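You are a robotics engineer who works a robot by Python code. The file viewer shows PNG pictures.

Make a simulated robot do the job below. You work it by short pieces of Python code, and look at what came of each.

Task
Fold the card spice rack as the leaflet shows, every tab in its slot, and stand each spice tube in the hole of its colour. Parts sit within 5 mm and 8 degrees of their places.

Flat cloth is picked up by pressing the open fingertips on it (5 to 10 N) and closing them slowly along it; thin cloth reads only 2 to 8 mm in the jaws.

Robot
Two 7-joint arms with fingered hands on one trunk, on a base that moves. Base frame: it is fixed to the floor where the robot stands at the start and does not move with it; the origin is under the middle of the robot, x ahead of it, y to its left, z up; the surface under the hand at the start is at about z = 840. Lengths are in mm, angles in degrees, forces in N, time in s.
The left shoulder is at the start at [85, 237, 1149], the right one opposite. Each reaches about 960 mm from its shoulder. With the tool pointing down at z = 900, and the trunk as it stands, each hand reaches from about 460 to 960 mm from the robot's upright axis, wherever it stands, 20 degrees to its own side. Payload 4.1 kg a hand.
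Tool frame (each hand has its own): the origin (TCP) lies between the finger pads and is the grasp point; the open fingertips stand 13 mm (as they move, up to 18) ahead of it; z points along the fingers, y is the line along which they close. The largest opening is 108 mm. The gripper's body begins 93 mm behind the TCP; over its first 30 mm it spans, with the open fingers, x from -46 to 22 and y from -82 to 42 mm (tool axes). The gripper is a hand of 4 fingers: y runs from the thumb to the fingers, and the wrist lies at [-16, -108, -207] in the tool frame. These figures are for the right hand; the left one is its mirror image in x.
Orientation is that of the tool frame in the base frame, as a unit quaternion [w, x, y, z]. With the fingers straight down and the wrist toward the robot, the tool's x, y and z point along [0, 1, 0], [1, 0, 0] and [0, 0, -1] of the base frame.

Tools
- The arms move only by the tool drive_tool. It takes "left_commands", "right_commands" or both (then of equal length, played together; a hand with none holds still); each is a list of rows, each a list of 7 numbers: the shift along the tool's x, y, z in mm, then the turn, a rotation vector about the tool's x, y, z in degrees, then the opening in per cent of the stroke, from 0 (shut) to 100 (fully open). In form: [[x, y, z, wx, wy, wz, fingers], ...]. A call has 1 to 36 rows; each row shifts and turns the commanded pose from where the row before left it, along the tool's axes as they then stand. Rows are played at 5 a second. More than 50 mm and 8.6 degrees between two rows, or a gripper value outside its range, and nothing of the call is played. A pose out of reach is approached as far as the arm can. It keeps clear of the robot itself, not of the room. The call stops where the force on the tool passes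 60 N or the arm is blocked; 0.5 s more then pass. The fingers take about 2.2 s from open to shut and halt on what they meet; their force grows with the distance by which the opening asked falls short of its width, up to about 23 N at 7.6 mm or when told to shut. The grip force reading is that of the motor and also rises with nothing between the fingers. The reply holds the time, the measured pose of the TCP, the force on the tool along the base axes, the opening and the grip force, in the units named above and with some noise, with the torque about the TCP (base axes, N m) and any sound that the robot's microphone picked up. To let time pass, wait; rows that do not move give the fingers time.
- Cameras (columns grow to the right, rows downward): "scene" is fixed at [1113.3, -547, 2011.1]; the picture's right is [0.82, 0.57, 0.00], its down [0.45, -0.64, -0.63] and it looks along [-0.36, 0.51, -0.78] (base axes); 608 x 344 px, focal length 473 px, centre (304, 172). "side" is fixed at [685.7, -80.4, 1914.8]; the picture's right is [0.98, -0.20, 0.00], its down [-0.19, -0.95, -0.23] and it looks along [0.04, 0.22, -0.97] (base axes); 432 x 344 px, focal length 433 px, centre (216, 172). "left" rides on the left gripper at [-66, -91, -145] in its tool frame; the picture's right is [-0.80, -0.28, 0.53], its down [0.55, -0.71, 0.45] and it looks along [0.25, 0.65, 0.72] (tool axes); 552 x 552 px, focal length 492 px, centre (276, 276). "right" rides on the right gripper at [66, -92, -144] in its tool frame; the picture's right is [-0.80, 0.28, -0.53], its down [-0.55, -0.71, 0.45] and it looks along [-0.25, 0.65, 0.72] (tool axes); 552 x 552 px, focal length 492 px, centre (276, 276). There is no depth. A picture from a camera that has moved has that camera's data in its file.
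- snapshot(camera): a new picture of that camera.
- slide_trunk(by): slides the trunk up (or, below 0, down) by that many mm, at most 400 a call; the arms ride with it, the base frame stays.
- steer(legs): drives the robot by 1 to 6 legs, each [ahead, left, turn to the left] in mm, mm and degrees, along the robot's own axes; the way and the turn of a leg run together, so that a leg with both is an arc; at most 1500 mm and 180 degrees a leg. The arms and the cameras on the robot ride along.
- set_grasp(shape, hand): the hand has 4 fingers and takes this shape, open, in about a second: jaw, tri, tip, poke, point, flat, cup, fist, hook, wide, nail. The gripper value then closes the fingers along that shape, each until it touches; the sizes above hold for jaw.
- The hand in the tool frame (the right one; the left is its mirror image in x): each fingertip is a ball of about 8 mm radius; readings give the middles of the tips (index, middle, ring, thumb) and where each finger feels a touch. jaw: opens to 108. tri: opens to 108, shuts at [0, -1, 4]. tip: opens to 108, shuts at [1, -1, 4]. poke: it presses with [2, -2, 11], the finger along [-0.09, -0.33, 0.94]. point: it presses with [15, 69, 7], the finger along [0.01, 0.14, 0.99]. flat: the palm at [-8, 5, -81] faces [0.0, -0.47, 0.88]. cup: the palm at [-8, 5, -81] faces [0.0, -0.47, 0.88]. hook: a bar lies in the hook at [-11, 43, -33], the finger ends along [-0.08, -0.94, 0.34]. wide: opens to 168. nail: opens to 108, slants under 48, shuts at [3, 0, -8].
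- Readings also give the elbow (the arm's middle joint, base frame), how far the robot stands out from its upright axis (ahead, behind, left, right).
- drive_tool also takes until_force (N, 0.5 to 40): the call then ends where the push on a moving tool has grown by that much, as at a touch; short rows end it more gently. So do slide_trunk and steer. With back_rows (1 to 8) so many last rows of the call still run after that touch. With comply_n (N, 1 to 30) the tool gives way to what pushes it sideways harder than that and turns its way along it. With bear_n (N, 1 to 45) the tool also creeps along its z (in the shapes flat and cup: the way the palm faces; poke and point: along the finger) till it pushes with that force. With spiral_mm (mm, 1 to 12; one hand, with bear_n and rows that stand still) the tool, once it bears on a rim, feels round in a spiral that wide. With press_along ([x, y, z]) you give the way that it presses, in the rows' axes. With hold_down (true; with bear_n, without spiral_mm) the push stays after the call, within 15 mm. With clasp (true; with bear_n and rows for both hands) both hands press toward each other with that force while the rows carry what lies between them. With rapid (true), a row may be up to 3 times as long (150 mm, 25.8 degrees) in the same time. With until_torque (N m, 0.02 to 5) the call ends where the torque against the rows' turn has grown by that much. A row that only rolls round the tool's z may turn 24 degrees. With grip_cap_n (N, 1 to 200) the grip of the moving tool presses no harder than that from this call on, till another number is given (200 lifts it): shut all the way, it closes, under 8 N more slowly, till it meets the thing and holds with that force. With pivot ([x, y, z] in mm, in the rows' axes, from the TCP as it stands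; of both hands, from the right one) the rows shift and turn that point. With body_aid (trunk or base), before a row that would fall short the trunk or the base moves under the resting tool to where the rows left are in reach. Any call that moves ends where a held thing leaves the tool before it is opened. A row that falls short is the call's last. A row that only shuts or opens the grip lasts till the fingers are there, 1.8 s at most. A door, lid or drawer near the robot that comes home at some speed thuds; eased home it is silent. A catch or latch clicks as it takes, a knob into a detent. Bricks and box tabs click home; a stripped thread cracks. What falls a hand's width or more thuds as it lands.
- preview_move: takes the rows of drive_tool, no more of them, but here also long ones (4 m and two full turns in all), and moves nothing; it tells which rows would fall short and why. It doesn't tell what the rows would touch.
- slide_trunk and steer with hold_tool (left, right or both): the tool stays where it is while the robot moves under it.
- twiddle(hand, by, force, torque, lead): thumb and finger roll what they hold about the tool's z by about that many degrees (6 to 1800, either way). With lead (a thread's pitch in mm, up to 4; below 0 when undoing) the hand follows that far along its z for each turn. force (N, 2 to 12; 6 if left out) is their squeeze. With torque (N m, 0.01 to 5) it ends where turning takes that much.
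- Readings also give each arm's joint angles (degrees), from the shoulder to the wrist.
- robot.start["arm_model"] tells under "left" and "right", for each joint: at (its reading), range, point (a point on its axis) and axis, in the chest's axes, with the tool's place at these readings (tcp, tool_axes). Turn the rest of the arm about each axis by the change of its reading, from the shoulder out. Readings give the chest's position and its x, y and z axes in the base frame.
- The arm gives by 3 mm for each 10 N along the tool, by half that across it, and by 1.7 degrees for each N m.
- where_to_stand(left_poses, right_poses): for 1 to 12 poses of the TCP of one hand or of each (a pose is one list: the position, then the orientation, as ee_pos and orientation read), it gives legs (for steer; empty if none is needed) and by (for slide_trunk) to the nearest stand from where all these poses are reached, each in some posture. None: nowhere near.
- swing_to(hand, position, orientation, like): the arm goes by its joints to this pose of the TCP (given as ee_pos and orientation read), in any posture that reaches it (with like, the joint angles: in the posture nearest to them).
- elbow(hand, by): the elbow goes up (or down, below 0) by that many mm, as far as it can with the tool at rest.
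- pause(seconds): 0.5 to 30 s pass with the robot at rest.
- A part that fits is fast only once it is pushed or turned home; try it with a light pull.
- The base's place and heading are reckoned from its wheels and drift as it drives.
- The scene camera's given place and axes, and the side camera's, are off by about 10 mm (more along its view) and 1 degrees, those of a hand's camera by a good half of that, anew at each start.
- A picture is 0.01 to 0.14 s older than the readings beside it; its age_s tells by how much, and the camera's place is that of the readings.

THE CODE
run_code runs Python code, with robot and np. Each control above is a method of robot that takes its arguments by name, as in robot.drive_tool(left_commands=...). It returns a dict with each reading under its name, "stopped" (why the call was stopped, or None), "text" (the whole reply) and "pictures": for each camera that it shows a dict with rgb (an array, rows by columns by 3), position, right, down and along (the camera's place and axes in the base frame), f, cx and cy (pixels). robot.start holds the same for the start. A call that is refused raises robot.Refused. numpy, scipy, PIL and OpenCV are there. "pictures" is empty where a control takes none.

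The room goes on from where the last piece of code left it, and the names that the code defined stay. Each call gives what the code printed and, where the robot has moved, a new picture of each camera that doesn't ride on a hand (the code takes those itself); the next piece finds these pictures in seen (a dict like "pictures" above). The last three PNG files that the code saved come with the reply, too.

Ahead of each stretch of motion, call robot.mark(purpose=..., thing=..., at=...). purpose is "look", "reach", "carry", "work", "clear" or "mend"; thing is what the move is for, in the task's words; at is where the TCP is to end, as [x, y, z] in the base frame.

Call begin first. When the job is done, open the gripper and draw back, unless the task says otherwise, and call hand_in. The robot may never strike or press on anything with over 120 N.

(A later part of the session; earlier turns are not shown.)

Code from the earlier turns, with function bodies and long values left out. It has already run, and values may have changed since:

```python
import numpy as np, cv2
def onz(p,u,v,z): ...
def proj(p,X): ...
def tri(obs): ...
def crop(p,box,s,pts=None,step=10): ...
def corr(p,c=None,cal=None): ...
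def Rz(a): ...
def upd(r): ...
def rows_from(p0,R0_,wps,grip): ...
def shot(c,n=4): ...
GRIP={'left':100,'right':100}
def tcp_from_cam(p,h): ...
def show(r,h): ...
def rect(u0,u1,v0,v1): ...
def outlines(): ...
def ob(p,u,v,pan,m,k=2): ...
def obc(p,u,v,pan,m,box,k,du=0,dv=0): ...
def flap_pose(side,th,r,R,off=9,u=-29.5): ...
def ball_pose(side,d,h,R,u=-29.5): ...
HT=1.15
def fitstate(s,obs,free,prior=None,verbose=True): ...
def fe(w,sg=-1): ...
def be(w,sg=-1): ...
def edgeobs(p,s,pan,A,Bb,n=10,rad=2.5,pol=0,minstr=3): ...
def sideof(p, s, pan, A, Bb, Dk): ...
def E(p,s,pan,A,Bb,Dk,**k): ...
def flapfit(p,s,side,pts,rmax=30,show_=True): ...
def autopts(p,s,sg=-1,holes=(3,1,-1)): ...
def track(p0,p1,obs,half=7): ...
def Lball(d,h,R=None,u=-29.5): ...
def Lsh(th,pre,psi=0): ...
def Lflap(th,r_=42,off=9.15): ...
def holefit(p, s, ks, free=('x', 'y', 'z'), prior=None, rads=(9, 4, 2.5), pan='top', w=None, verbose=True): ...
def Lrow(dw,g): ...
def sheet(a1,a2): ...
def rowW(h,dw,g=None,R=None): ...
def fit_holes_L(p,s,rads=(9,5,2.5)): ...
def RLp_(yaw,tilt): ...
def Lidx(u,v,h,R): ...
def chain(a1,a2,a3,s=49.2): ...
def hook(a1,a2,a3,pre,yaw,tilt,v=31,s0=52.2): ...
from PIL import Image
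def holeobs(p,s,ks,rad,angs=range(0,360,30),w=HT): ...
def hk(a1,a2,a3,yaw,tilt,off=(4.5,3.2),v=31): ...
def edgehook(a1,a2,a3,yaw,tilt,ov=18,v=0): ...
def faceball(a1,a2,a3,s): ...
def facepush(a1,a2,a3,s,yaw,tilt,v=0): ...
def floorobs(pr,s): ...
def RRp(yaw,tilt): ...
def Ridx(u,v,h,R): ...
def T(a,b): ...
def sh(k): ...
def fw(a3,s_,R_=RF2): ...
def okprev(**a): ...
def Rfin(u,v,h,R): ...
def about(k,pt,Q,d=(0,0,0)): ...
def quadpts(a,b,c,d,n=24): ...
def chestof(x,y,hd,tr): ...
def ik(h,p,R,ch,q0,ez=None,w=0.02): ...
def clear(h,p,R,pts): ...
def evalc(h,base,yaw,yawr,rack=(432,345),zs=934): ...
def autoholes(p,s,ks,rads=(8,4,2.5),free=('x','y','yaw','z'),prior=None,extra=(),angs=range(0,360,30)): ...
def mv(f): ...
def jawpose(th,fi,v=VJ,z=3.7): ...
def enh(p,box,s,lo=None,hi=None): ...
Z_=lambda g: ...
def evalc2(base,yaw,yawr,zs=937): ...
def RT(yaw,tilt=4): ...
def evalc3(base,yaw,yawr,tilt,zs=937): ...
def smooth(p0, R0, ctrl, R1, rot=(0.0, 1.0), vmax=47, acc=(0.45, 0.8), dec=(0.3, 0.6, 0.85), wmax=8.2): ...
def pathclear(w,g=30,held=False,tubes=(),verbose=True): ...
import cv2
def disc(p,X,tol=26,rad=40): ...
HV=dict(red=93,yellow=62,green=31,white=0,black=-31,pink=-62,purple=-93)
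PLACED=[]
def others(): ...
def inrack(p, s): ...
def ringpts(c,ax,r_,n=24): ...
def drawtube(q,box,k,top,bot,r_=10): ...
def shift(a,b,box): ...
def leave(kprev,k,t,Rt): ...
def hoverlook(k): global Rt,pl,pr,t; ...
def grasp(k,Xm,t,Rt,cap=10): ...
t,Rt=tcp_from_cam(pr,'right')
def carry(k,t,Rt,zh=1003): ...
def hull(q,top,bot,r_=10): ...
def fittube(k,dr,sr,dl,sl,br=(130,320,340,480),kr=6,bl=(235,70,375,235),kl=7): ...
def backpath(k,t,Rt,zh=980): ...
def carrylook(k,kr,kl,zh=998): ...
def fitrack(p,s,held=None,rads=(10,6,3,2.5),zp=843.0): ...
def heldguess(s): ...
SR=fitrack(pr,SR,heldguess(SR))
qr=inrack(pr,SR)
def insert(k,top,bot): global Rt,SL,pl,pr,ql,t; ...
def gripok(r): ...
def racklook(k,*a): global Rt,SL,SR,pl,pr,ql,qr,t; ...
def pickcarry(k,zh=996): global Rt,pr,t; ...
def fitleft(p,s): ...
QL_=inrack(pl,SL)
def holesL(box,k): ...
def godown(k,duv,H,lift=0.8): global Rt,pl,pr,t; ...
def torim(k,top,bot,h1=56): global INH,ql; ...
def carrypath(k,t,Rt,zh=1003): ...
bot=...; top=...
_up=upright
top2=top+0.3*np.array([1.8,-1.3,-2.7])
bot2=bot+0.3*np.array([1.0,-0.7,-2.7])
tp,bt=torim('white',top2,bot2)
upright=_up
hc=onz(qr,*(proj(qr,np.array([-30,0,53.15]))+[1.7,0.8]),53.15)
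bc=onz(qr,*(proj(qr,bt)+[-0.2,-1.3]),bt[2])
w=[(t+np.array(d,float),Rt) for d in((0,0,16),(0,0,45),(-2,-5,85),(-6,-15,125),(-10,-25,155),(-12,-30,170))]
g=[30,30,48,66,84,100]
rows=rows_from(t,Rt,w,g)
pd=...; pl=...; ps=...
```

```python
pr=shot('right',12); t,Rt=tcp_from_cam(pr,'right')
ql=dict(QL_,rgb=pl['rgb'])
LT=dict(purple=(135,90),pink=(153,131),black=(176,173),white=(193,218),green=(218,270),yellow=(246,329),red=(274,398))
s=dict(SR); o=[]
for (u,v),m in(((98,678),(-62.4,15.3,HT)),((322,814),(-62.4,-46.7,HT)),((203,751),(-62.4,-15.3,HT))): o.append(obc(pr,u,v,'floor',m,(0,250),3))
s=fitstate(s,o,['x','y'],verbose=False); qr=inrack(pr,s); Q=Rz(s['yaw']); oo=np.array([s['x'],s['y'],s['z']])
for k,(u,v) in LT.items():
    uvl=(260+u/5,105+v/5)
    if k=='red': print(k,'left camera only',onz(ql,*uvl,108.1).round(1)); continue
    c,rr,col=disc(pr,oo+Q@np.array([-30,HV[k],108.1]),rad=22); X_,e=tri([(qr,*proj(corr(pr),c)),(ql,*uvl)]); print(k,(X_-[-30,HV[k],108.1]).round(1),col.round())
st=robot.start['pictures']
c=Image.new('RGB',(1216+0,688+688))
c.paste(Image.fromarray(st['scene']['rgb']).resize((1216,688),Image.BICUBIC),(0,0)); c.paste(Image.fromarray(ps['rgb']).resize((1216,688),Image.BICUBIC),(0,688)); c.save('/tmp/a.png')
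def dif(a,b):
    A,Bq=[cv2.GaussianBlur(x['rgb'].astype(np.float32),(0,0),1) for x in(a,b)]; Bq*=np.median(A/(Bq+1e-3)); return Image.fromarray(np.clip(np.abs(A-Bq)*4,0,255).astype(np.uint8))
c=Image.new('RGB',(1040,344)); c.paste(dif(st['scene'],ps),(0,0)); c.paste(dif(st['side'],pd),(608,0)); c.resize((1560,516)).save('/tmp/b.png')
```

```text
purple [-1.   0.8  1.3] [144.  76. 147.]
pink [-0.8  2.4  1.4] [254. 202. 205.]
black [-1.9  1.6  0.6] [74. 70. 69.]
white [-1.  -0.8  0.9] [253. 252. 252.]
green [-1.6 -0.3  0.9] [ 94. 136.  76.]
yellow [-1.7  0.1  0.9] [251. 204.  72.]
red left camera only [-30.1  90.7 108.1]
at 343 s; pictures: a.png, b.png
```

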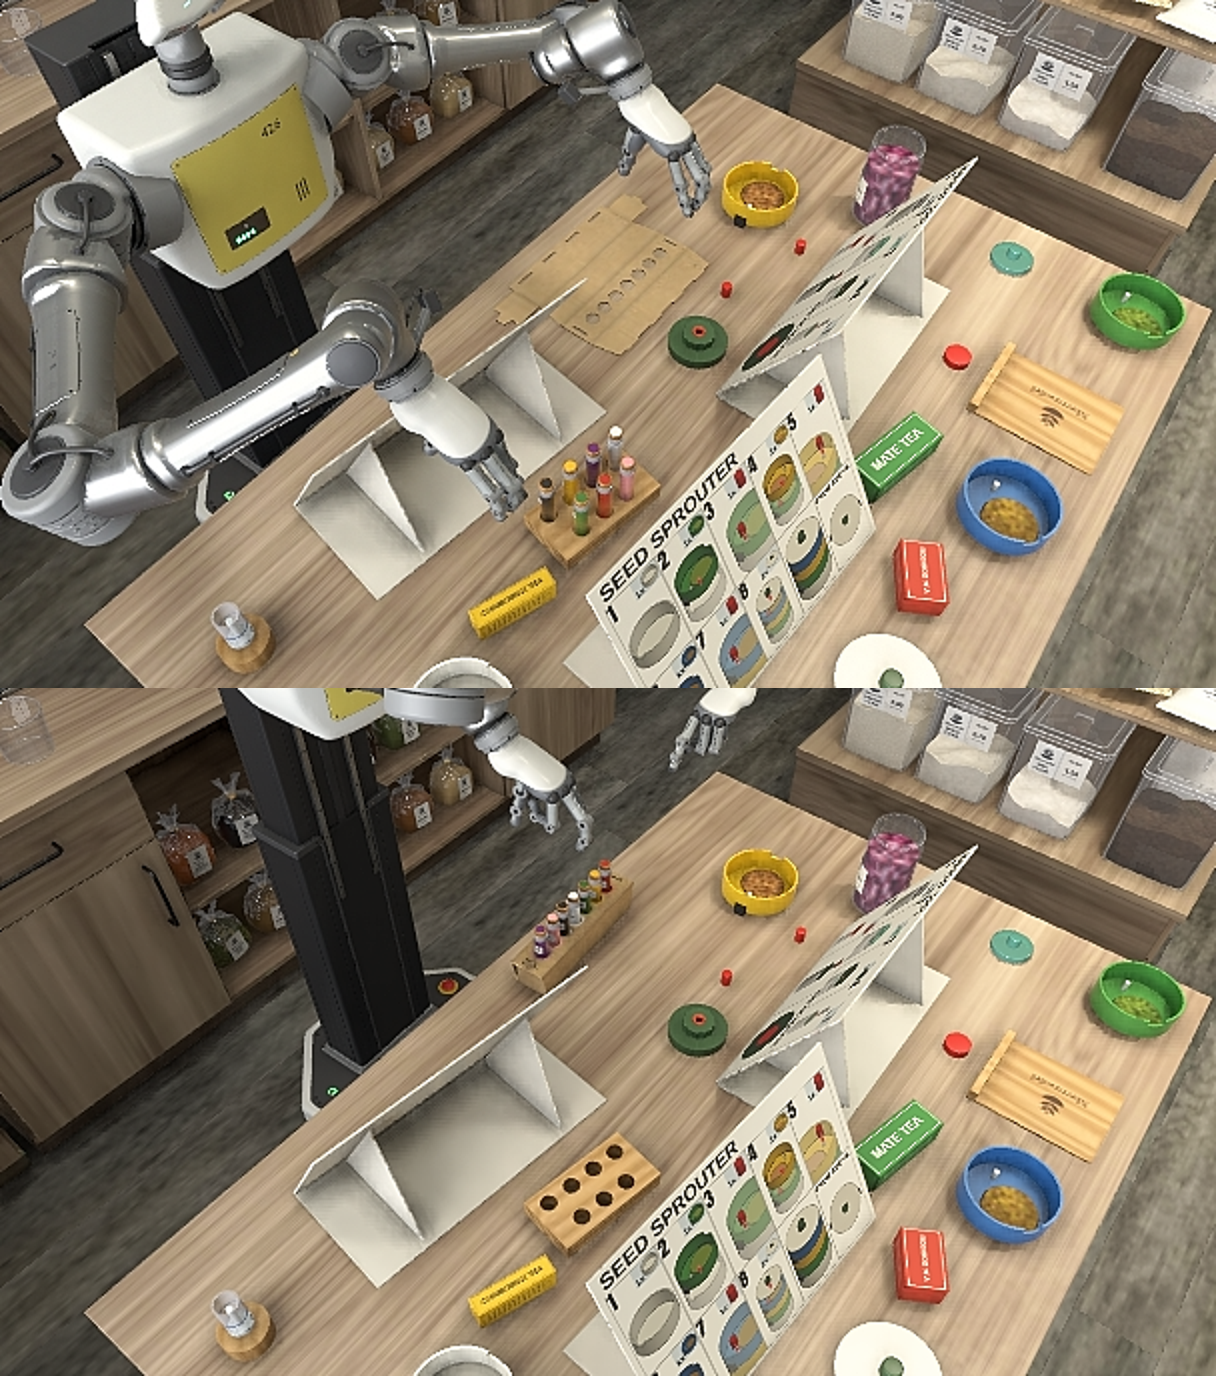

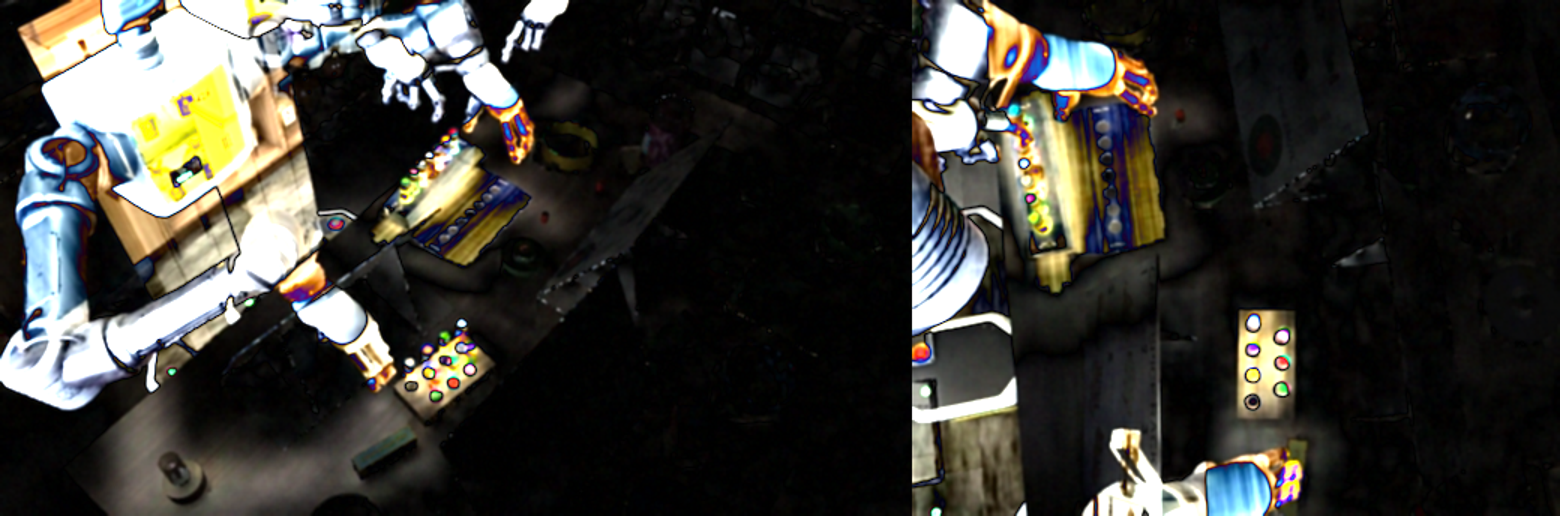

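Request:
hand_in()

```text
Handed in.
```

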